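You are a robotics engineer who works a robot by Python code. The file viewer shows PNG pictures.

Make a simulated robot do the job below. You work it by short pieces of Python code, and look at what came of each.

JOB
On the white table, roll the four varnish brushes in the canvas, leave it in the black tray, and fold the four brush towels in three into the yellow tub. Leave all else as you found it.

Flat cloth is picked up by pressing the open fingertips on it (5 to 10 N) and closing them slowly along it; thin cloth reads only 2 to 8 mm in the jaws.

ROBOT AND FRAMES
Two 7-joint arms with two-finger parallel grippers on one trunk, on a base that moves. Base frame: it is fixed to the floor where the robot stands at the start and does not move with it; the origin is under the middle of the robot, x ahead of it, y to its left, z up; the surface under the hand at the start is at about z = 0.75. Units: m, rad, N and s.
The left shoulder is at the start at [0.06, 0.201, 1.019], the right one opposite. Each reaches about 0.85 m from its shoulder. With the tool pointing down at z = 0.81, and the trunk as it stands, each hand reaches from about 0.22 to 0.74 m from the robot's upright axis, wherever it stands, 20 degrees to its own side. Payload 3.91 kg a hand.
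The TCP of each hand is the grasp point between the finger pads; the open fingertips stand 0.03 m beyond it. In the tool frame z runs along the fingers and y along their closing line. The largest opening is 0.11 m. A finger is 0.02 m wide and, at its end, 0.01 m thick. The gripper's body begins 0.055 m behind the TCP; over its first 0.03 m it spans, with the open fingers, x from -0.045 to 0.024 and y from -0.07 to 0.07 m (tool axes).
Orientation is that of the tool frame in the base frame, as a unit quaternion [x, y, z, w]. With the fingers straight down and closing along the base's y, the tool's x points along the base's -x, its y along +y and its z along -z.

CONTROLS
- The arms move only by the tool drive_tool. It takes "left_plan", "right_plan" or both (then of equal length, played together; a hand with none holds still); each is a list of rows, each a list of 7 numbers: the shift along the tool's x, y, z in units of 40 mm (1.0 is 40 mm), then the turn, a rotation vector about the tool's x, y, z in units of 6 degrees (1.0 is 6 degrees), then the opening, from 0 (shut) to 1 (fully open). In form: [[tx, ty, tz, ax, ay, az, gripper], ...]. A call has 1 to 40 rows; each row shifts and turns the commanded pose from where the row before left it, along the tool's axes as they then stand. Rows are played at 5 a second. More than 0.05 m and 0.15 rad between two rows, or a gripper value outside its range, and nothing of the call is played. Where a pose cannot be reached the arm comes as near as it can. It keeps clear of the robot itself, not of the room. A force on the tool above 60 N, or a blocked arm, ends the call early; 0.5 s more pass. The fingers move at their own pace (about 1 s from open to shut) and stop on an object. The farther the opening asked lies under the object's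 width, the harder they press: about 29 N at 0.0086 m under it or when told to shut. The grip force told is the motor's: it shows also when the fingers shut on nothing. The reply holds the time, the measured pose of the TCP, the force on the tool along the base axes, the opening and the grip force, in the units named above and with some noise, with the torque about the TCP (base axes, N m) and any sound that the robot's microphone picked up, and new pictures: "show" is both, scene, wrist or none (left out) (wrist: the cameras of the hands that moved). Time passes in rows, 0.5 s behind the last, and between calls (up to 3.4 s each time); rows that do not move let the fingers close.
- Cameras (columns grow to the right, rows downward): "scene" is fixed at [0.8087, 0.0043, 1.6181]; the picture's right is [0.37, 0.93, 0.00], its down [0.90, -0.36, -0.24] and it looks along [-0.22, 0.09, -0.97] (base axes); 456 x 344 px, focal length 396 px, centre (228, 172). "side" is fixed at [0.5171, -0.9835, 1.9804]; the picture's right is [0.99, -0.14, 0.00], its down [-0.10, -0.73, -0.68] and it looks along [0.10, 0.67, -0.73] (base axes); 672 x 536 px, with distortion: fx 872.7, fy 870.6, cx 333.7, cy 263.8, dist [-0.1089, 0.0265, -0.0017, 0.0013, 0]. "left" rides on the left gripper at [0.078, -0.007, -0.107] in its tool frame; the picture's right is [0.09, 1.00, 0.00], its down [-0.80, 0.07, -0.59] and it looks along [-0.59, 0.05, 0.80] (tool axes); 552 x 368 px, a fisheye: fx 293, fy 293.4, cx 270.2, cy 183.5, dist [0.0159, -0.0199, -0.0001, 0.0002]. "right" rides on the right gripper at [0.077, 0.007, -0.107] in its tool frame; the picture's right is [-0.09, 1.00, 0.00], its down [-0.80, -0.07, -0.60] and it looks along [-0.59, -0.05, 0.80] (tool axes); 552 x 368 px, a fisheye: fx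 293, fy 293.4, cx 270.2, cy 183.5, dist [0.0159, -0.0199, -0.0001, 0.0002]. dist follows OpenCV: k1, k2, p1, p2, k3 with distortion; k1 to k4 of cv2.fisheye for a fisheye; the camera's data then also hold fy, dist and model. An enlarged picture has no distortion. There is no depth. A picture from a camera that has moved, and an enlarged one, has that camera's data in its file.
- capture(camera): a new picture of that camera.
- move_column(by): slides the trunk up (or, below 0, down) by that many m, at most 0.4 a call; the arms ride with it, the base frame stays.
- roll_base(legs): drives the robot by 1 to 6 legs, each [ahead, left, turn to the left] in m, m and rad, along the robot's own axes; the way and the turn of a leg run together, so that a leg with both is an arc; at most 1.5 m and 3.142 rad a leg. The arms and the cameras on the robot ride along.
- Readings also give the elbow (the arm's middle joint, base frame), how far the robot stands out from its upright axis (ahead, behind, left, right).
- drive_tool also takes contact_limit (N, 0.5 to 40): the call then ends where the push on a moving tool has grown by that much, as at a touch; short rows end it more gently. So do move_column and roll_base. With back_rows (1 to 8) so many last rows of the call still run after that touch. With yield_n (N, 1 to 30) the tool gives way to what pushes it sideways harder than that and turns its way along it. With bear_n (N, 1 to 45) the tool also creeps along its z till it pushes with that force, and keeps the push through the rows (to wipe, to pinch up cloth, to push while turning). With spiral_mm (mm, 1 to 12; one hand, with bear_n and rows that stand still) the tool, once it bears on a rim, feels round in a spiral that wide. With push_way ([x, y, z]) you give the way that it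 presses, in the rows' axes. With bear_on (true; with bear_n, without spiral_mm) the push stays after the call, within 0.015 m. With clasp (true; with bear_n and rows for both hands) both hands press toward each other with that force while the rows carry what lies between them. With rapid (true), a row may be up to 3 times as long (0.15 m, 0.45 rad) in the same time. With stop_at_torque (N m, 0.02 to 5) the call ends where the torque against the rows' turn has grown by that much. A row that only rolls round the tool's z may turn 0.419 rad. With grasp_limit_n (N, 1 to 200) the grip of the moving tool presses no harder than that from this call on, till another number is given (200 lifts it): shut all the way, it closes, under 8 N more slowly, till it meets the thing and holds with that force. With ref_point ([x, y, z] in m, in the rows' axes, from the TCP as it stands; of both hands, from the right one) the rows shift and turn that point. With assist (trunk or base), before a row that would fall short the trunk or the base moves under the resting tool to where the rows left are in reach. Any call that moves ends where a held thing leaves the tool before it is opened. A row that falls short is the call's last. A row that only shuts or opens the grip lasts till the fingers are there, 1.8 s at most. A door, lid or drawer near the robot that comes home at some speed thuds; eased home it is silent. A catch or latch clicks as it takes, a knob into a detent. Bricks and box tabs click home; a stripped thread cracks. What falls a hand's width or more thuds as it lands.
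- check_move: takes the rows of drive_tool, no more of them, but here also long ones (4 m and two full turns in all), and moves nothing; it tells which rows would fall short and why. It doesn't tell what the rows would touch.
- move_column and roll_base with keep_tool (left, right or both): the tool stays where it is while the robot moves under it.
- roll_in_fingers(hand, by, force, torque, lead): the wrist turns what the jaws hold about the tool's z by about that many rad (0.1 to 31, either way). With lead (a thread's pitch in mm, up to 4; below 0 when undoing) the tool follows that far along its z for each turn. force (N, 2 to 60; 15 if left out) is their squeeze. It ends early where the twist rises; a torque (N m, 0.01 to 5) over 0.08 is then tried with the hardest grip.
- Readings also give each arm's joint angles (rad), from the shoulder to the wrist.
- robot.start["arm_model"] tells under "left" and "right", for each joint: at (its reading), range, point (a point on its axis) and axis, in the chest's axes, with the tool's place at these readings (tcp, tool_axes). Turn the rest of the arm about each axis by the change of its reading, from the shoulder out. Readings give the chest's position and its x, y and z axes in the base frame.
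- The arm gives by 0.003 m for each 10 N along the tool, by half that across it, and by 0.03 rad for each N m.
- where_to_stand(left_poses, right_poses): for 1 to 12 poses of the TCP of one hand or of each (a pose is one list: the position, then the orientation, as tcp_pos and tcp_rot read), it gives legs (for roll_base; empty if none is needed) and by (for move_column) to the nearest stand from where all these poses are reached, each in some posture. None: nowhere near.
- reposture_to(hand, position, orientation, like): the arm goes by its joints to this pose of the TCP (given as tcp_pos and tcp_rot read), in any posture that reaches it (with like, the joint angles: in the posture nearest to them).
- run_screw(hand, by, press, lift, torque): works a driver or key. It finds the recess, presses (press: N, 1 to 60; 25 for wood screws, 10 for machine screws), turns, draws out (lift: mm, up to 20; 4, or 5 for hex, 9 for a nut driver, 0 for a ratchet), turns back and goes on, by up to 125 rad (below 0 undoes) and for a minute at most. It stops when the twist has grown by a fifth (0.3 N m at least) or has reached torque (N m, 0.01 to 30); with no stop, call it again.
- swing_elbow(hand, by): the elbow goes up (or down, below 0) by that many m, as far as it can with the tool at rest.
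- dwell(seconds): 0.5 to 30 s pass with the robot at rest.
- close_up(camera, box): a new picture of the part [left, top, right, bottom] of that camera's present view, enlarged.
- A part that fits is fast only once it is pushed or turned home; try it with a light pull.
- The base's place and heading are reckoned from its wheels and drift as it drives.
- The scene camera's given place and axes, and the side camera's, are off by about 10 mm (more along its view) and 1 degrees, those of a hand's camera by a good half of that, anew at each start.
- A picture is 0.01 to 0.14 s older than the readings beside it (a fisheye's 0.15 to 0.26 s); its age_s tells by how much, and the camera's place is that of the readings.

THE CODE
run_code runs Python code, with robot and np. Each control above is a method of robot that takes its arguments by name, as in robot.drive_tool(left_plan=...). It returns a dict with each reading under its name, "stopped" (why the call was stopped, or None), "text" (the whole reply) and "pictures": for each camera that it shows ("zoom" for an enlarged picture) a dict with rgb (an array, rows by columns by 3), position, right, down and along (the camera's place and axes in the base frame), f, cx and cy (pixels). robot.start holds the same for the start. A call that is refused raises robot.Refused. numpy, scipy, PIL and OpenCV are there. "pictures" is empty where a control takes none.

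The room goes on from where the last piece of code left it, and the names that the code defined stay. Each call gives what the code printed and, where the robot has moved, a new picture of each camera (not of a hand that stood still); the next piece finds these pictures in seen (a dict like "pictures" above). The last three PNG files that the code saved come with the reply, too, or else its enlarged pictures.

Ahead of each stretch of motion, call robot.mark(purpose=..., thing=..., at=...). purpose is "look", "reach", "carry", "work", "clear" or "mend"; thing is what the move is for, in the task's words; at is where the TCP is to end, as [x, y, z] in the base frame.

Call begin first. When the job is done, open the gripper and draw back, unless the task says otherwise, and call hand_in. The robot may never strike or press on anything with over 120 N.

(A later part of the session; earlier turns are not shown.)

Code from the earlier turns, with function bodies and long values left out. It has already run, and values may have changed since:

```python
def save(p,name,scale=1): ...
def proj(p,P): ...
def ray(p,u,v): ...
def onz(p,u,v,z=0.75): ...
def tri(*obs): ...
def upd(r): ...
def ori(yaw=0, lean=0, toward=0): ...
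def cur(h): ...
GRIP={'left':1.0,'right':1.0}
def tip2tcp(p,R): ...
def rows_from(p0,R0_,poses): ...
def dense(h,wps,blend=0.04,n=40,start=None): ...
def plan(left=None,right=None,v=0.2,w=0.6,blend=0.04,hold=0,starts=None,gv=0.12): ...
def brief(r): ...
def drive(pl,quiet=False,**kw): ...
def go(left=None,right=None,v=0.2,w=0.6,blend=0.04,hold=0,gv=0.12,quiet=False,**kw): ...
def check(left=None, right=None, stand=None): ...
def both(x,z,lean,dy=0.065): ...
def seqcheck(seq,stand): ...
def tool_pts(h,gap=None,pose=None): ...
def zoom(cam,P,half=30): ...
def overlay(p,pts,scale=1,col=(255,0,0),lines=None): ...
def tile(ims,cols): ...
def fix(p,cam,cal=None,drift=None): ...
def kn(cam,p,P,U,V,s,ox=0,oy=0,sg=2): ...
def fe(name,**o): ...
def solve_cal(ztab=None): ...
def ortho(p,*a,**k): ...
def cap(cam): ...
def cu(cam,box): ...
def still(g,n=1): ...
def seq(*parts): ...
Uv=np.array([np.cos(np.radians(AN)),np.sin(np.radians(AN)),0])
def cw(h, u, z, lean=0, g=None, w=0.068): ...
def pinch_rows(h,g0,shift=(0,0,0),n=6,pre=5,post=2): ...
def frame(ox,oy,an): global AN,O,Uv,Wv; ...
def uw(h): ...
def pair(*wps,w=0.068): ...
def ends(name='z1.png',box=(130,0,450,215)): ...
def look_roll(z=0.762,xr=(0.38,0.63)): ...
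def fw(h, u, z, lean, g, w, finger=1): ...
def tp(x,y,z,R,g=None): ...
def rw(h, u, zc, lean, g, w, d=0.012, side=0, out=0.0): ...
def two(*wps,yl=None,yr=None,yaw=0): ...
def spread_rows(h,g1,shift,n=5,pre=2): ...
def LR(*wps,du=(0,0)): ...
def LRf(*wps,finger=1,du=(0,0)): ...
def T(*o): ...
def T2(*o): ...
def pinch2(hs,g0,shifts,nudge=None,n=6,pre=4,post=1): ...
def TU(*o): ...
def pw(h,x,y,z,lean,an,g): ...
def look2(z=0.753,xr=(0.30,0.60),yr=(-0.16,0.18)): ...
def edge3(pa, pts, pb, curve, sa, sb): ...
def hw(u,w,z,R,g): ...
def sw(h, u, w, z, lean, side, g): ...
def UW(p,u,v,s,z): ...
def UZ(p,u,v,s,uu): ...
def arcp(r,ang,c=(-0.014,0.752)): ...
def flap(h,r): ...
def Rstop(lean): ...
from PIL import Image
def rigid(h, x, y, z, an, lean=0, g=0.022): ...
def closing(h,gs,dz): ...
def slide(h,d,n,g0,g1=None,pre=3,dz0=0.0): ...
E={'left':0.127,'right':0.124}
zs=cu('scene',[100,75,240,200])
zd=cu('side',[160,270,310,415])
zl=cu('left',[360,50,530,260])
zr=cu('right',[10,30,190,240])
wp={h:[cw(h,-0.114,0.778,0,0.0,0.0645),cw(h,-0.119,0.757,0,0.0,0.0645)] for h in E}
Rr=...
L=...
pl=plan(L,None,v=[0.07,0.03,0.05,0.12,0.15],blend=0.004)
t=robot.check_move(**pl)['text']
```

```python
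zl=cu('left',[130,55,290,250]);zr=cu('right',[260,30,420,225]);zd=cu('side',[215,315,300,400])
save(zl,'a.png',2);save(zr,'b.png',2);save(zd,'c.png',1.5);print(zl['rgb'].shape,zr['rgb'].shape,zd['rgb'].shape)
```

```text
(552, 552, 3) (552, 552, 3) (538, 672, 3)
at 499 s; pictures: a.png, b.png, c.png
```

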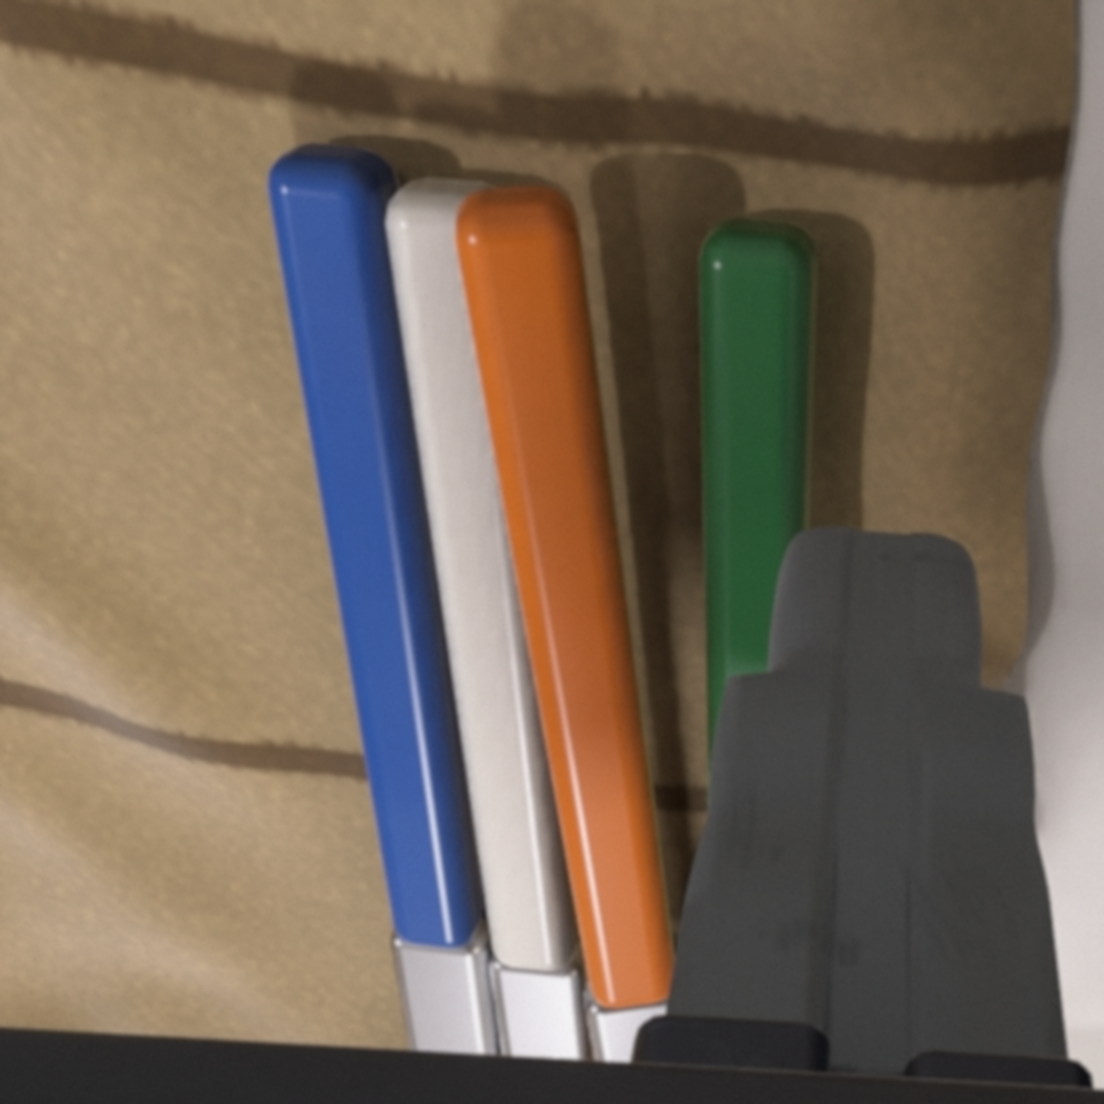

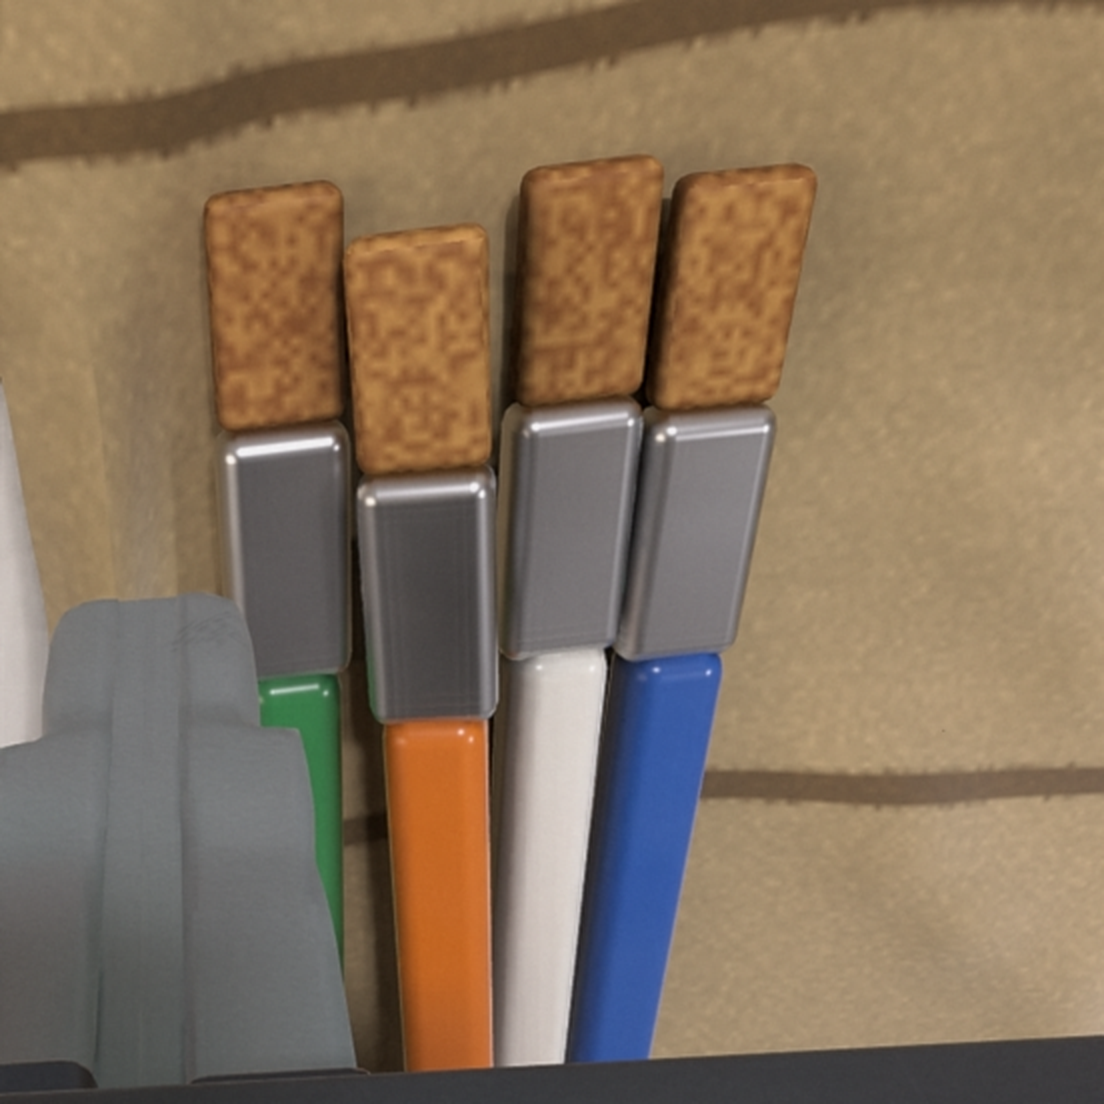

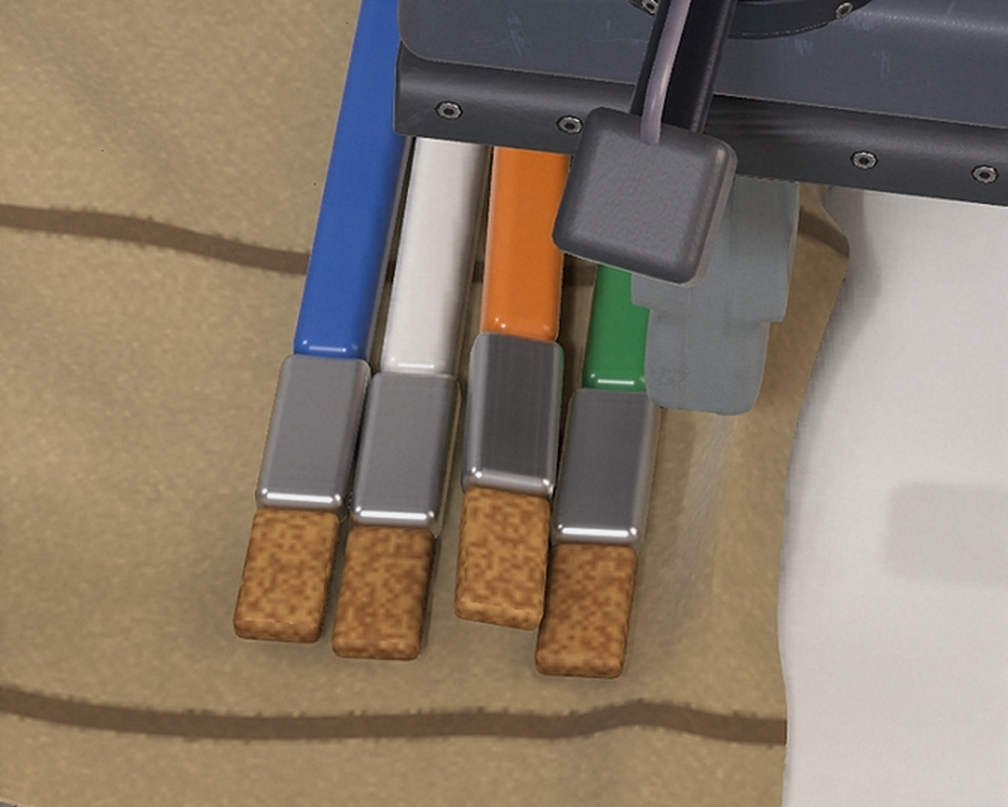

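```python
print('orange j',TU((zl,635,1003,2),(zr,437,724,2),(zd,520,335,1.5)))
print('blue j',TU((zl,435,942,2),(zr,668,657,2),(zd,330,355,1.5)))
print('grey j',TU((zl,530,966,2),(zr,558,653,2),(zd,415,372,1.5)))
print('green j',TU((zr,298,679,2),(zd,615,388,1.5)))
for n,(u,v),z in [('blue',(322,185),0.763),('grey',(440,212),0.763),('orange',(517,222),0.773),('green',(757,255),0.763)]:
    print(n,UW(zl,u,v,2,z))
for n,(u,v),z in [('blue',(748,178),0.762),('grey',(595,172),0.762),('orange',(418,243),0.762),('green',(272,198),0.762)]:
    print(n,'tip',UW(zr,u,v,2,z))
print(UW(zl,1075,60,2,0.753),UW(zl,1030,600,2,0.753),UW(zr,0,380,2,0.753),UW(zr,45,640,2,0.753))
```

```text
orange j (array([ 0.0341, -0.0349,  0.7679]), [0.9, 2.7, 3.6])
blue j (array([-0.002 , -0.0355,  0.7586]), [1.3, 5.5, 4.1])
grey j (array([ 0.0143, -0.0384,  0.759 ]), [1.1, 4.8, 3.5])
green j (array([ 0.0515, -0.0392,  0.759 ]), [2.3, 2.3])
blue [0.0005 0.0909 0.763 ]
grey [0.0143 0.0892 0.763 ]
orange [0.0267 0.0923 0.773 ]
green [0.0517 0.0881 0.763 ]
blue tip [ 0.0003 -0.0973  0.762 ]
grey tip [ 0.018  -0.0997  0.762 ]
orange tip [ 0.0378 -0.0944  0.762 ]
green tip [ 0.0543 -0.1007  0.762 ]
[0.0858 0.1104 0.753 ] [0.0897 0.0402 0.753 ] [ 0.0872 -0.082   0.753 ] [ 0.0862 -0.0467  0.753 ]
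at 499 s; pictures: none, as the robot has not moved
```

```python
E={'left':0.088,'right':0.0868}
wp={h:[cw(h,E[h]-0.0105,0.775,3,0.0,0.060),cw(h,E[h]-0.0105,0.7545,3,0.0,0.060)] for h in E}
pl=plan(wp['left'],wp['right'],v=[0.1,0.05],blend=0.008)
t=robot.check_move(**pl)['text'];assert 'every row' in t.lower(),t
robot.mark(purpose='work',thing='varnish brushes',at=[float(x) for x in wp['left'][-1][0]])
r=drive(pl,quiet=True)
print(uw('left'),uw('right'))
def baker(h,g0,g1,n=10,pre=3,dz0=-0.0015,fs=1):
    # the far (fs=1) finger stays while the jaws open from g0 to g1
    p,R=cur(h);y=R.apply([0,1,0]);y=y*np.sign(y@Uv)*fs
    return slide(h,-y*(g1-g0)/2,n,g0,g1,pre,dz0)+still(g1,1)
r=drive({h+'_plan':baker(h,0.0,0.047) for h in E},bear_n=3.5)
print(uw('left'),uw('right'))
look2(0.756,(0.33,0.63),(-0.18,0.18))
```

```text
[0.0782 0.0604 0.7546] [ 0.0765 -0.0604  0.7542]
t=503.4 stopped=None
 left p=[0.5594, 0.0473, 0.7832] F=[0.7, -0.4, 4.8] gap=0.0472 gf=0.6 j=[-0.28, 1.03, 0.03, 1.51, -0.49, 0.82, -1.1]
 right p=[0.5319, -0.0699, 0.7832] F=[1.1, -0.1, 2.1] gap=0.0474 gf=0.6 j=[-0.33, 0.96, -0.1, 1.65, -0.36, 0.71, -0.78]
 base [0.0583, 0.0003, -0.002] chest z 1.019
 left joints allow a turn about the tool's z of: [2.269, -2.618] | right joints allow a turn about the tool's z of: [2.618, -2.618]
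[0.0558 0.0604 0.7532] [ 0.0531 -0.06    0.7532]
at 503 s; pictures: scene, right, left, side, o1.png, z1.png
```

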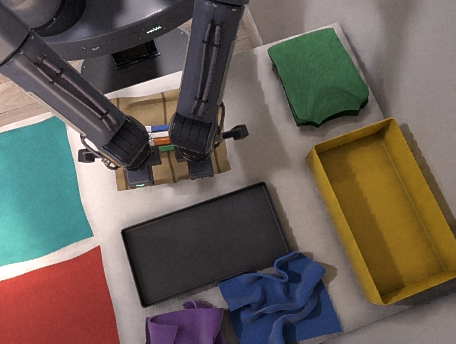

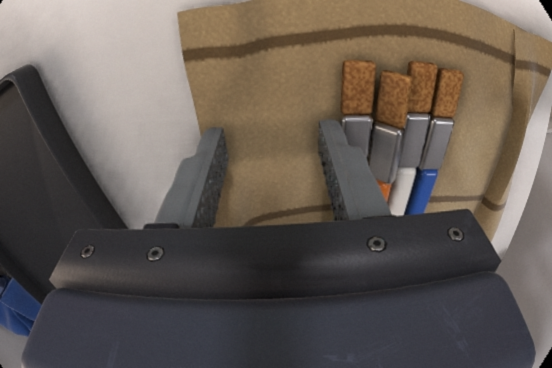

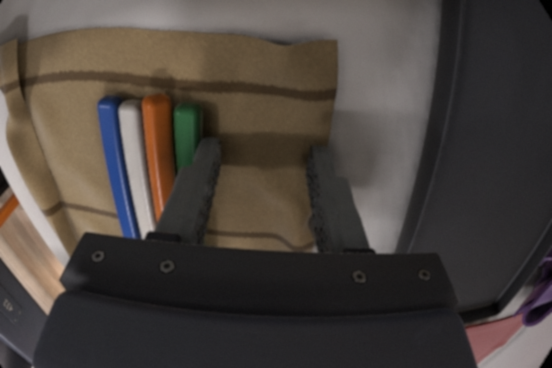

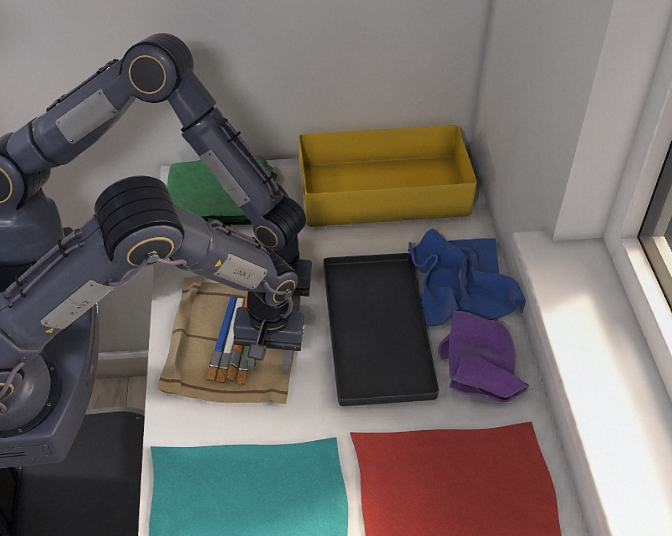

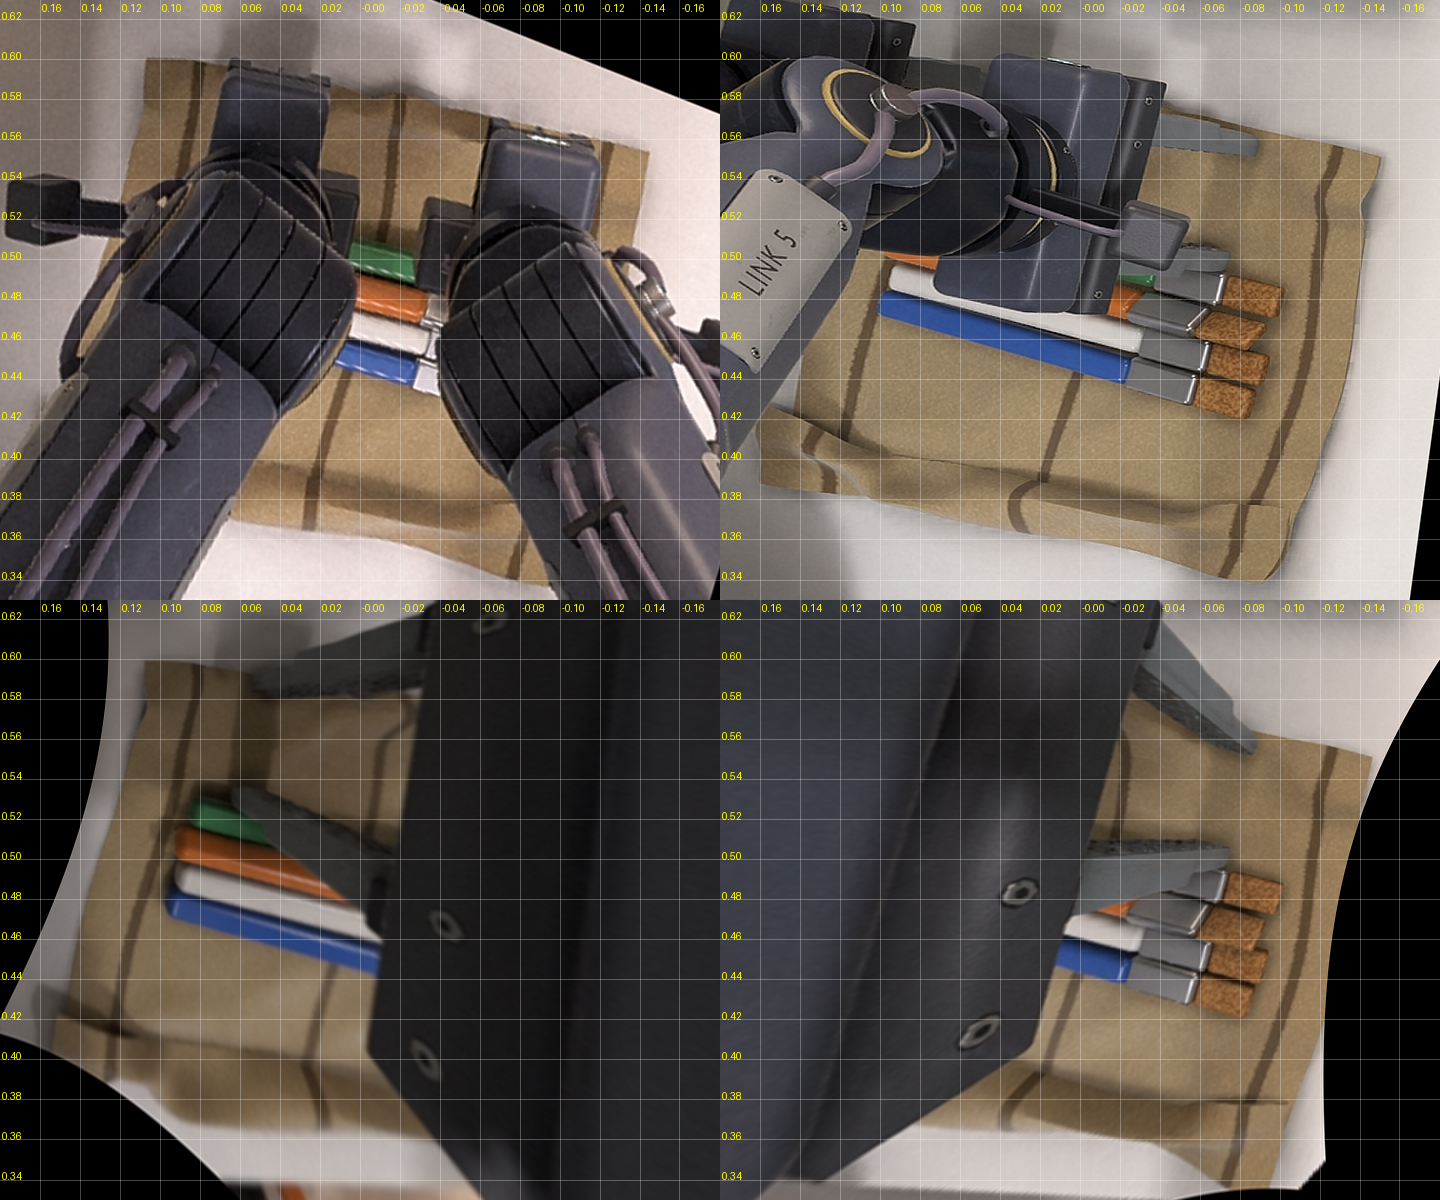

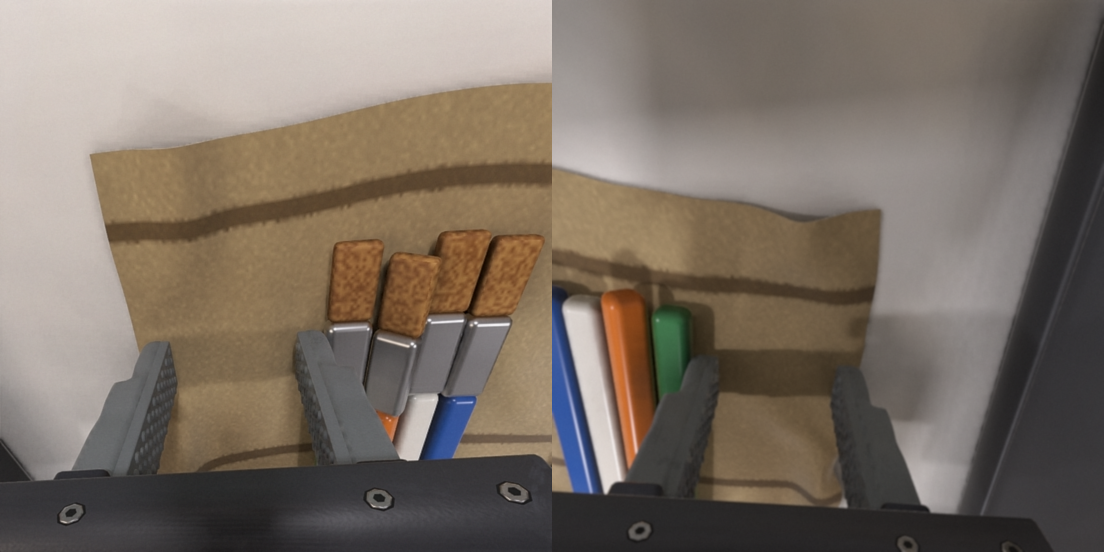

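```python
L=[cw('left',0.056,0.772,2,0.047,0.060),cw('left',-0.011,0.785,0,0.076,0.060),cw('left',-0.011,0.7555,0,0.076,0.060)]
Rr=[cw('right',0.054,0.772,2,0.047,0.060),cw('right',-0.017,0.785,0,0.082,0.057),cw('right',-0.017,0.7555,0,0.082,0.057)]
pl=plan(L,Rr,v=[0.08,0.15,0.06],blend=0.01)
t=robot.check_move(**pl)['text'];assert 'every row' in t.lower(),t
robot.mark(purpose='reach',thing='varnish brushes',at=[float(x) for x in L[-1][0]])
r=drive(pl)
print(uw('left'),uw('right'))
ends()
```

```text
t=505.3 stopped=None
 left p=[0.4921, 0.0612, 0.7848] F=[0.3, 0.0, 0.2] gap=0.0750 gf=0.0 j=[-0.34, 0.9, -0.02, 1.82, -0.55, 0.62, -0.97]
 right p=[0.4614, -0.0526, 0.7848] F=[0.2, -0.3, -0.1] gap=0.0822 gf=0.0 j=[-0.49, 0.88, -0.16, 1.92, -0.42, 0.52, -0.6]
 base [0.0583, 0.0003, -0.002] chest z 1.019
 left joints allow a turn about the tool's z of: [2.443, -2.618] | right joints allow a turn about the tool's z of: [2.618, -2.793]
[-0.012   0.0601  0.7548] [-0.0182 -0.0576  0.7548]
at 505 s; pictures: scene, right, left, side, z1.png
```

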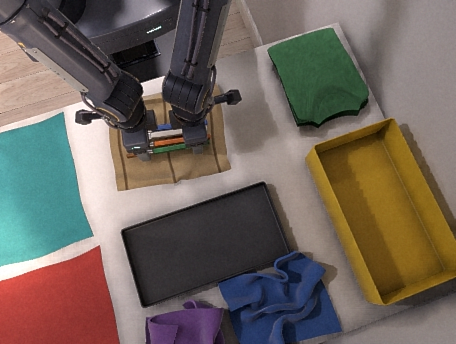

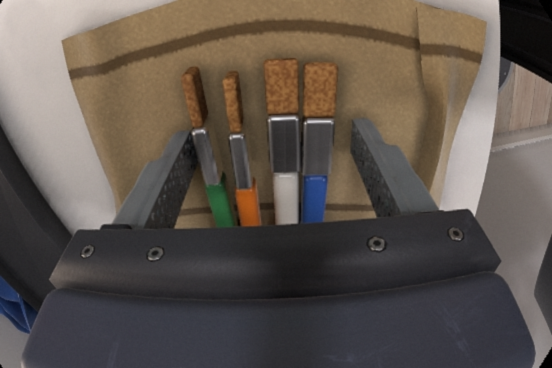

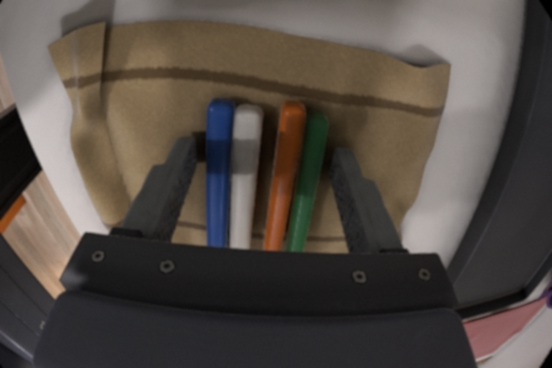

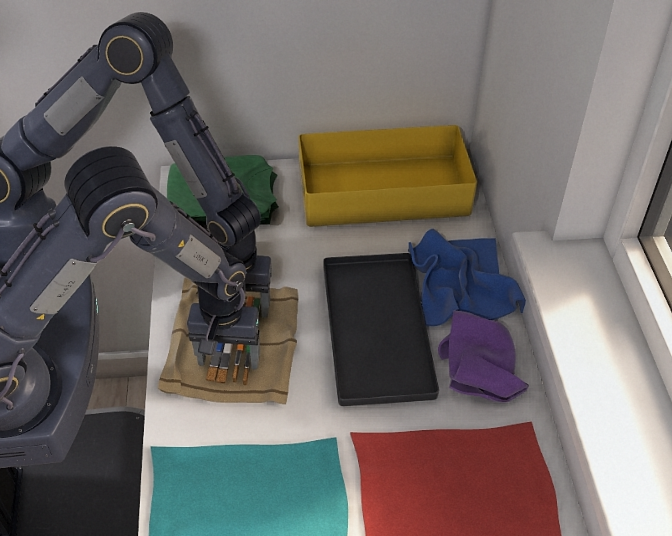

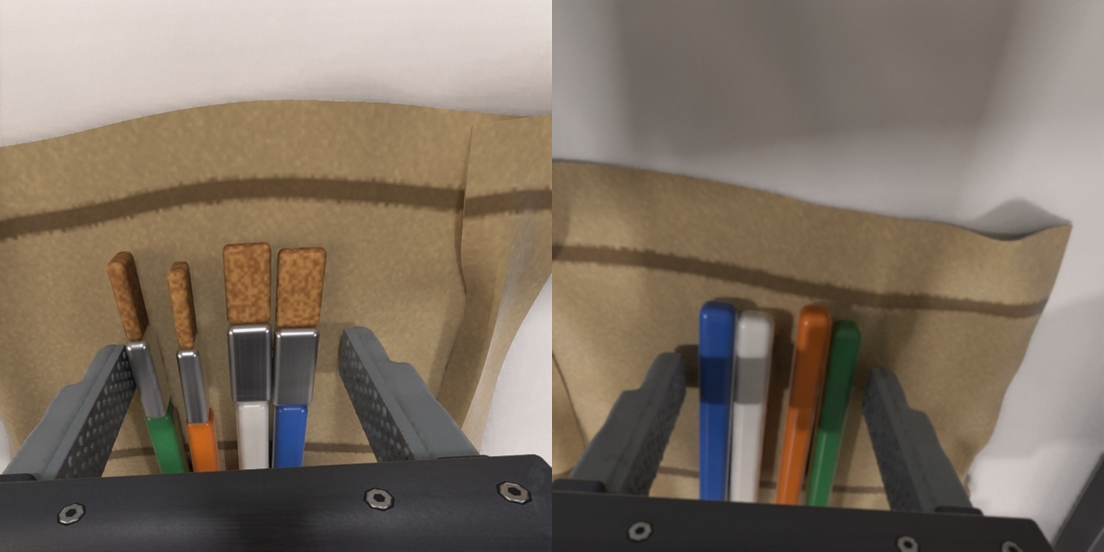

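```python
L=[cw('left',-0.004,0.7545,0,0.046,0.060)]
Rr=[cw('right',-0.007,0.7545,0,0.053,0.0576)]
pl=plan(L,Rr,v=0.03,gv=0.025,hold=1)
robot.mark(purpose='work',thing='varnish brushes',at=[float(x) for x in L[-1][0]])
r=drive(pl)
print(uw('left'),uw('right'))
ends()
```

```text
t=507.1 stopped=None
 left p=[0.5002, 0.0602, 0.7851] F=[-1.3, 0.5, 2.4] gap=0.0514 gf=16.8 j=[-0.34, 0.91, -0.03, 1.8, -0.56, 0.62, -0.98]
 right p=[0.4728, -0.0548, 0.7851] F=[0.7, -0.7, -0.8] gap=0.0548 gf=6.3 j=[-0.47, 0.89, -0.16, 1.89, -0.42, 0.52, -0.62]
 base [0.0583, 0.0003, -0.002] chest z 1.019
 left joints allow a turn about the tool's z of: [2.443, -2.618] | right joints allow a turn about the tool's z of: [2.618, -2.793]
[-0.0033  0.0608  0.7551] [-0.0063 -0.0572  0.7551]
at 507 s; pictures: scene, right, left, side, z1.png
```

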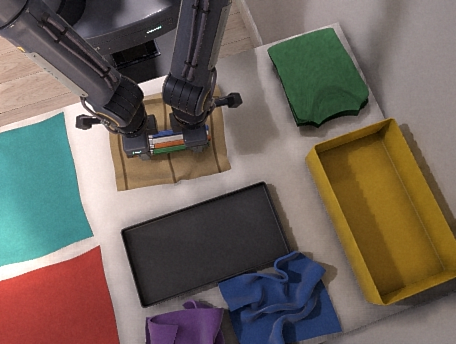

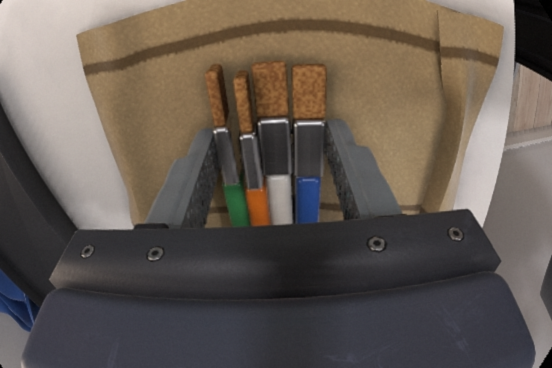

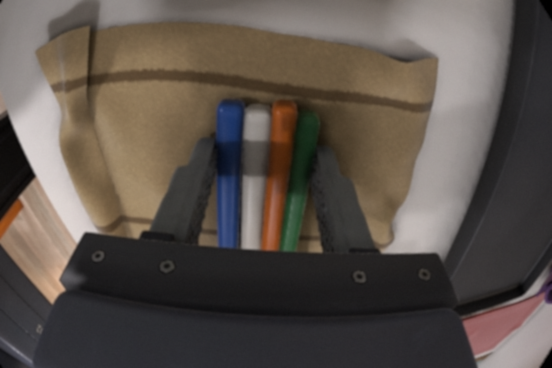

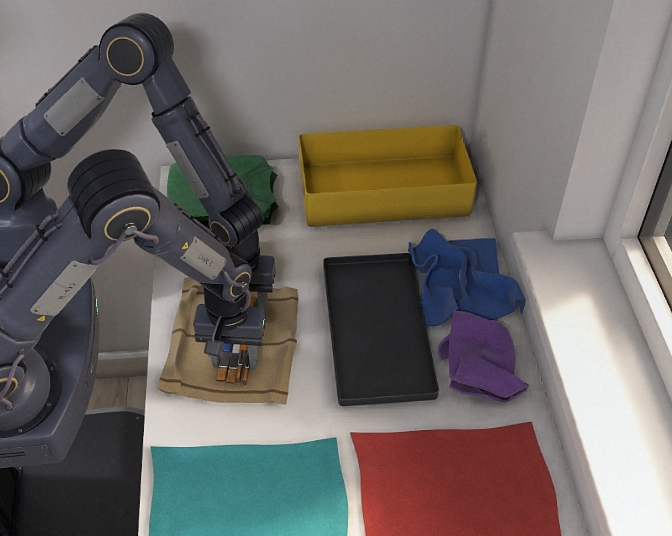

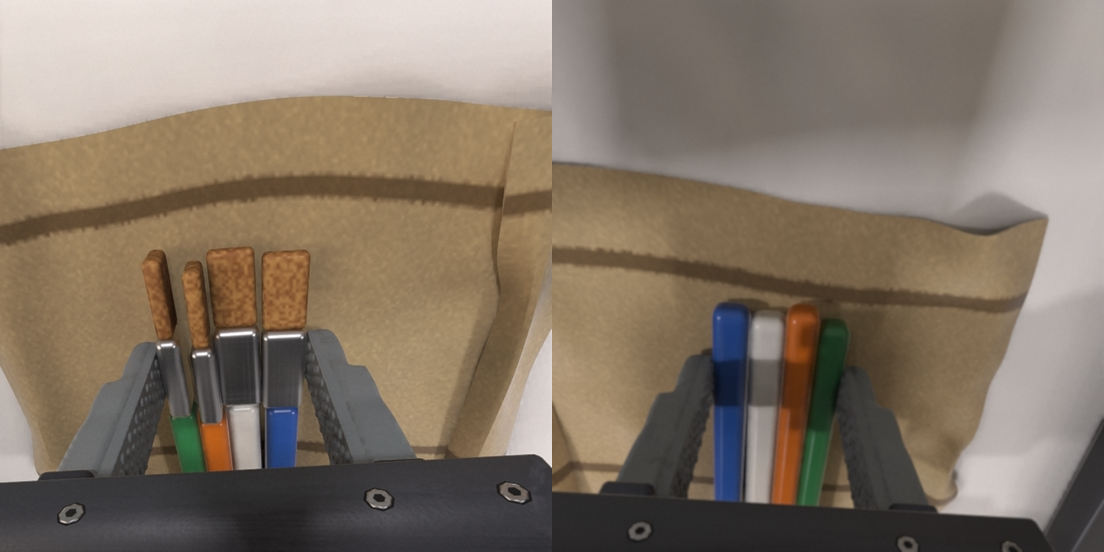

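```python
L=[cw('left',-0.004,0.7552,0,0.060,0.060),cw('left',-0.004,0.778,0,0.060,0.060),cw('left',0.074,0.778,0,0.031,0.064),cw('left',0.075,0.7565,0,0.031,0.064)]
Rr=[cw('right',-0.0065,0.7552,0,0.064,0.0576),cw('right',-0.0065,0.778,0,0.064,0.058),cw('right',0.074,0.778,0,0.031,0.064),cw('right',0.075,0.7565,0,0.031,0.064)]
pl=plan(L,Rr,v=[0.05,0.08,0.15,0.07],blend=0.008,gv=0.05)
pl0={k:still(0.060 if k[0]=='l' else 0.064,2) for k in pl}
pl=seq(pl0,pl)
for k in pl: 
    for row in pl[k][2:4]: row[6]=max(row[6],pl0[k][0][6]) 
t=robot.check_move(**pl)['text'];assert 'every row' in t.lower(),t
robot.mark(purpose='reach',thing='canvas',at=[float(x) for x in L[-1][0]])
r=drive(pl)
print(uw('left'),uw('right'))
ends()
```

```text
t=510.2 stopped=None
 left p=[0.5774, 0.0469, 0.7859] F=[-0.1, 0.5, -0.1] gap=0.0314 gf=0.1 j=[-0.27, 1.03, 0.03, 1.47, -0.51, 0.81, -1.1]
 right p=[0.5512, -0.0785, 0.7858] F=[0.2, -0.3, 0.1] gap=0.0308 gf=0.0 j=[-0.32, 0.95, -0.11, 1.63, -0.4, 0.69, -0.78]
 base [0.0583, 0.0003, -0.002] chest z 1.019
 left joints allow a turn about the tool's z of: [2.269, -2.793] | right joints allow a turn about the tool's z of: [2.793, -2.618]
[0.0747 0.0638 0.7559] [ 0.0752 -0.0642  0.7558]
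at 510 s; pictures: scene, right, left, side, z1.png
```

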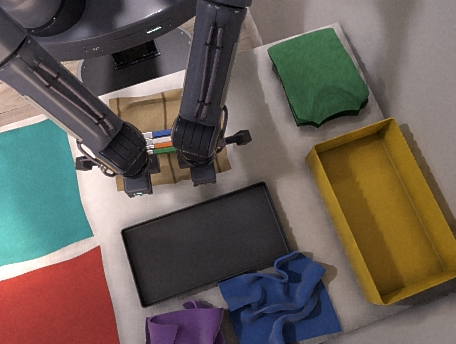

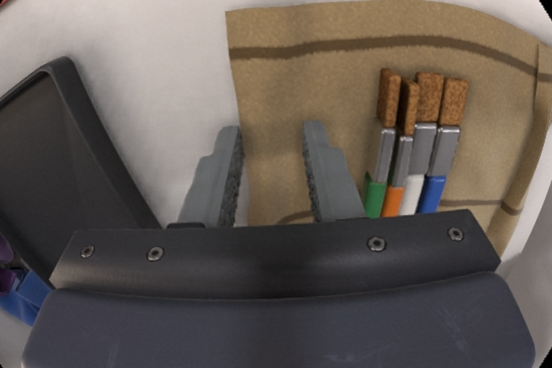

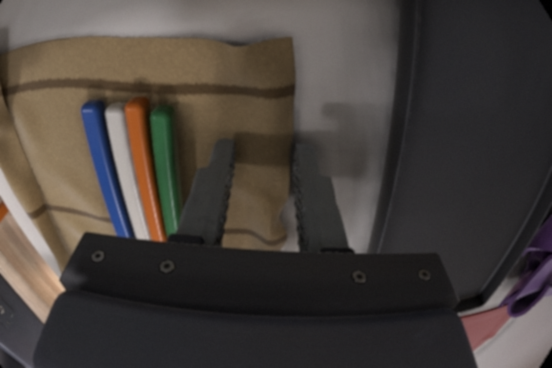

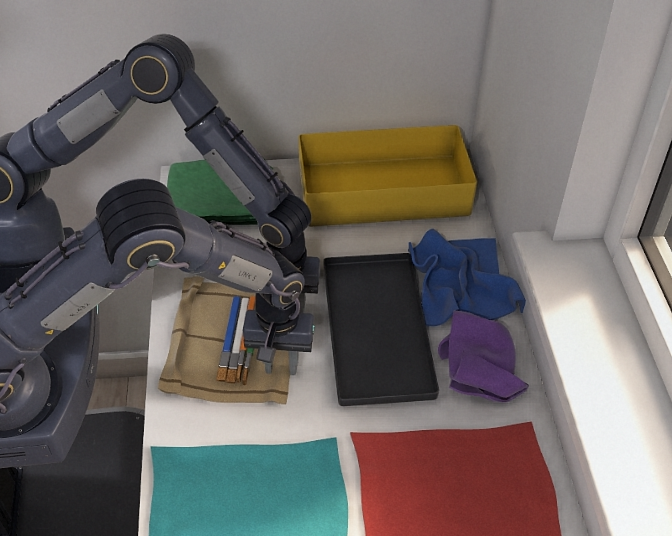

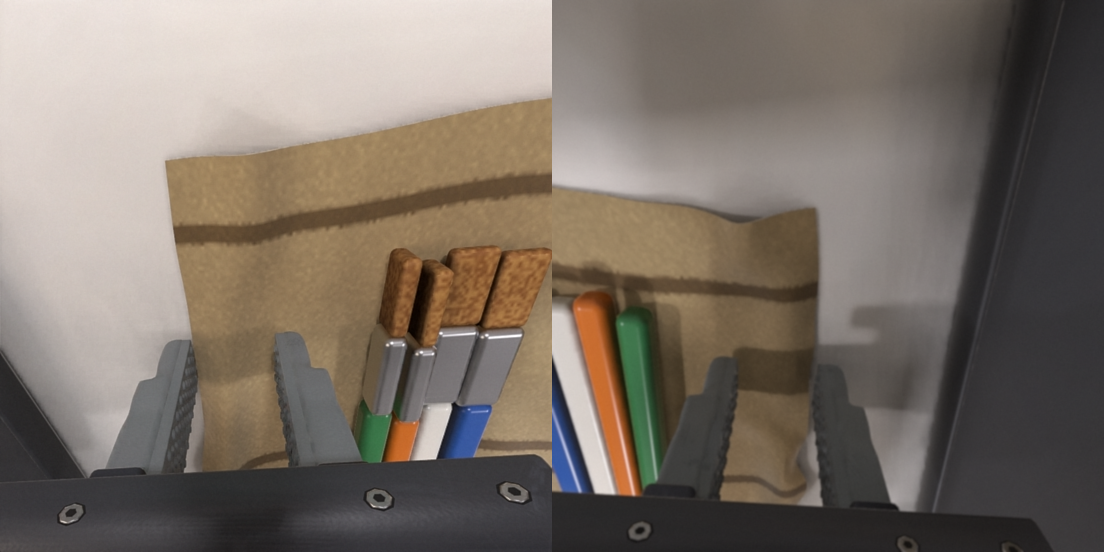

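```python
robot.mark(purpose='work',thing='canvas',at=[float(x) for x in cur('left')[0]-0.0155*Uv])
r=drive(pinch2(('left','right'),0.031,{h:-0.0155*Uv for h in ('left','right')}),bear_n=7.5)
GRIP.update(left=0,right=0)
print(uw('left'),uw('right'))
ends()
```

```text
t=512.8 stopped=None
 left p=[0.5638, 0.0495, 0.7815] F=[1.3, -1.0, 6.7] gap=0.0040 gf=3.4 j=[-0.28, 1.02, 0.02, 1.53, -0.52, 0.76, -1.08]
 right p=[0.5378, -0.0752, 0.7815] F=[1.9, -0.8, 9.1] gap=0.0032 gf=3.4 j=[-0.34, 0.95, -0.12, 1.68, -0.41, 0.65, -0.75]
 base [0.0583, 0.0003, -0.002] chest z 1.019
 left joints allow a turn about the tool's z of: [2.269, -2.793] | right joints allow a turn about the tool's z of: [2.793, -2.793]
[0.0609 0.0636 0.7515] [ 0.0615 -0.0638  0.7515]
at 513 s; pictures: scene, right, left, side, z1.png
```

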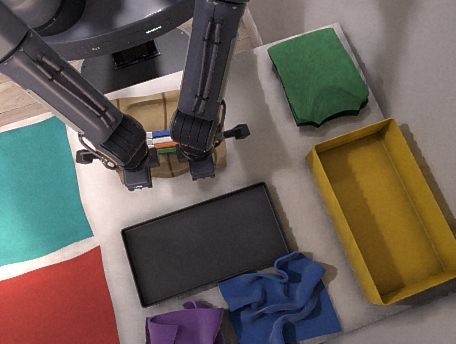

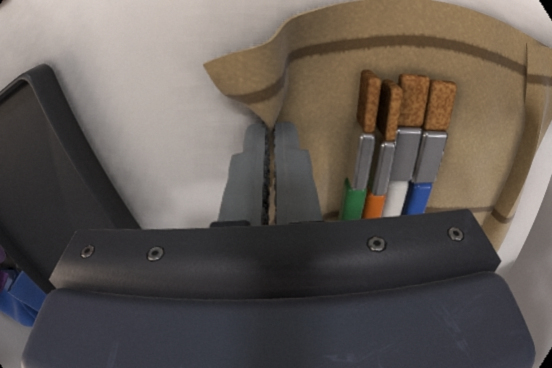

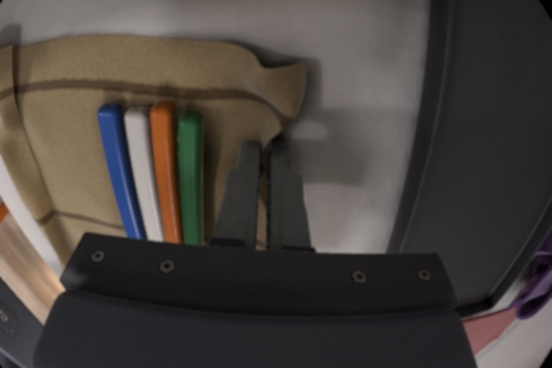

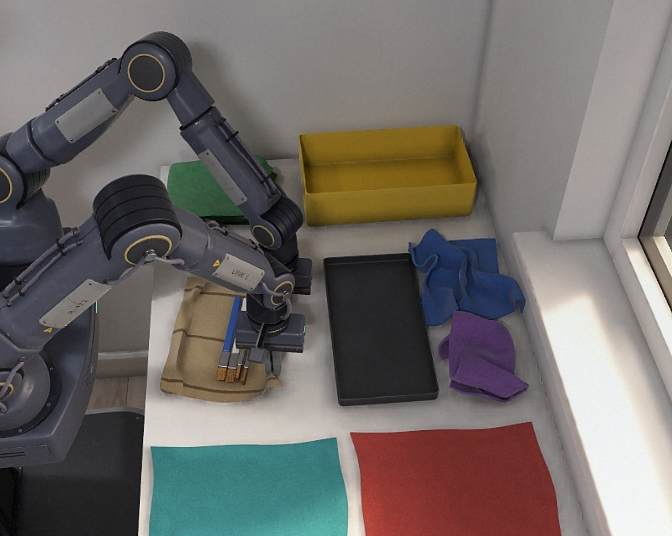

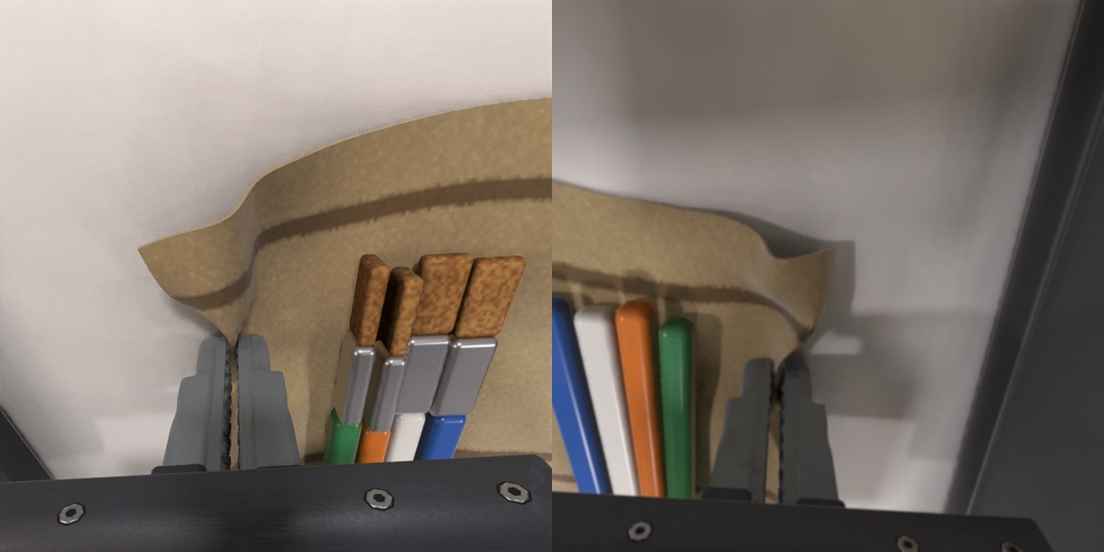

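```python
path=[(0.055,0.770,-4),(0.038,0.783,-12),(0.018,0.784,-22),(0.004,0.777,-30)]
wp={h:[cw(h,u,z,l,0.0,0.064) for u,z,l in path] for h in E}
pl=plan(wp['left'],wp['right'],v=0.08,blend=0.012)
t=robot.check_move(**pl)['text'];assert 'every row' in t.lower(),t
robot.mark(purpose='work',thing='canvas',at=[float(x) for x in wp['left'][-1][0]])
r=drive(pl)
print(uw('left'),uw('right'))
zs=cu('scene',[100,75,240,200]);zd=cu('side',[170,280,310,415])
save(zs,'a.png',1.6);save(zd,'b.png',1.6);ends()
```

```text
t=516.1 stopped=None
 left p=[0.492, 0.0648, 0.7995] F=[0.6, 0.5, 0.1] gap=0.0024 gf=28.9 j=[-0.77, 0.9, -0.5, 2.19, 0.18, -0.25, -1.54]
 right p=[0.465, -0.0598, 0.8002] F=[-0.1, -0.3, -0.2] gap=0.0020 gf=29.3 j=[-1.23, 1.15, -0.82, 2.2, -0.52, -0.09, -0.1]
 base [0.0583, 0.0003, -0.002] chest z 1.019
 left joints allow a turn about the tool's z of: [0.0, -6.283] | right joints allow a turn about the tool's z of: [2.793, -0.349]
[0.0024 0.0636 0.7734] [ 0.0019 -0.0641  0.7742]
at 516 s; pictures: scene, right, left, side, a.png, b.png, z1.png
```

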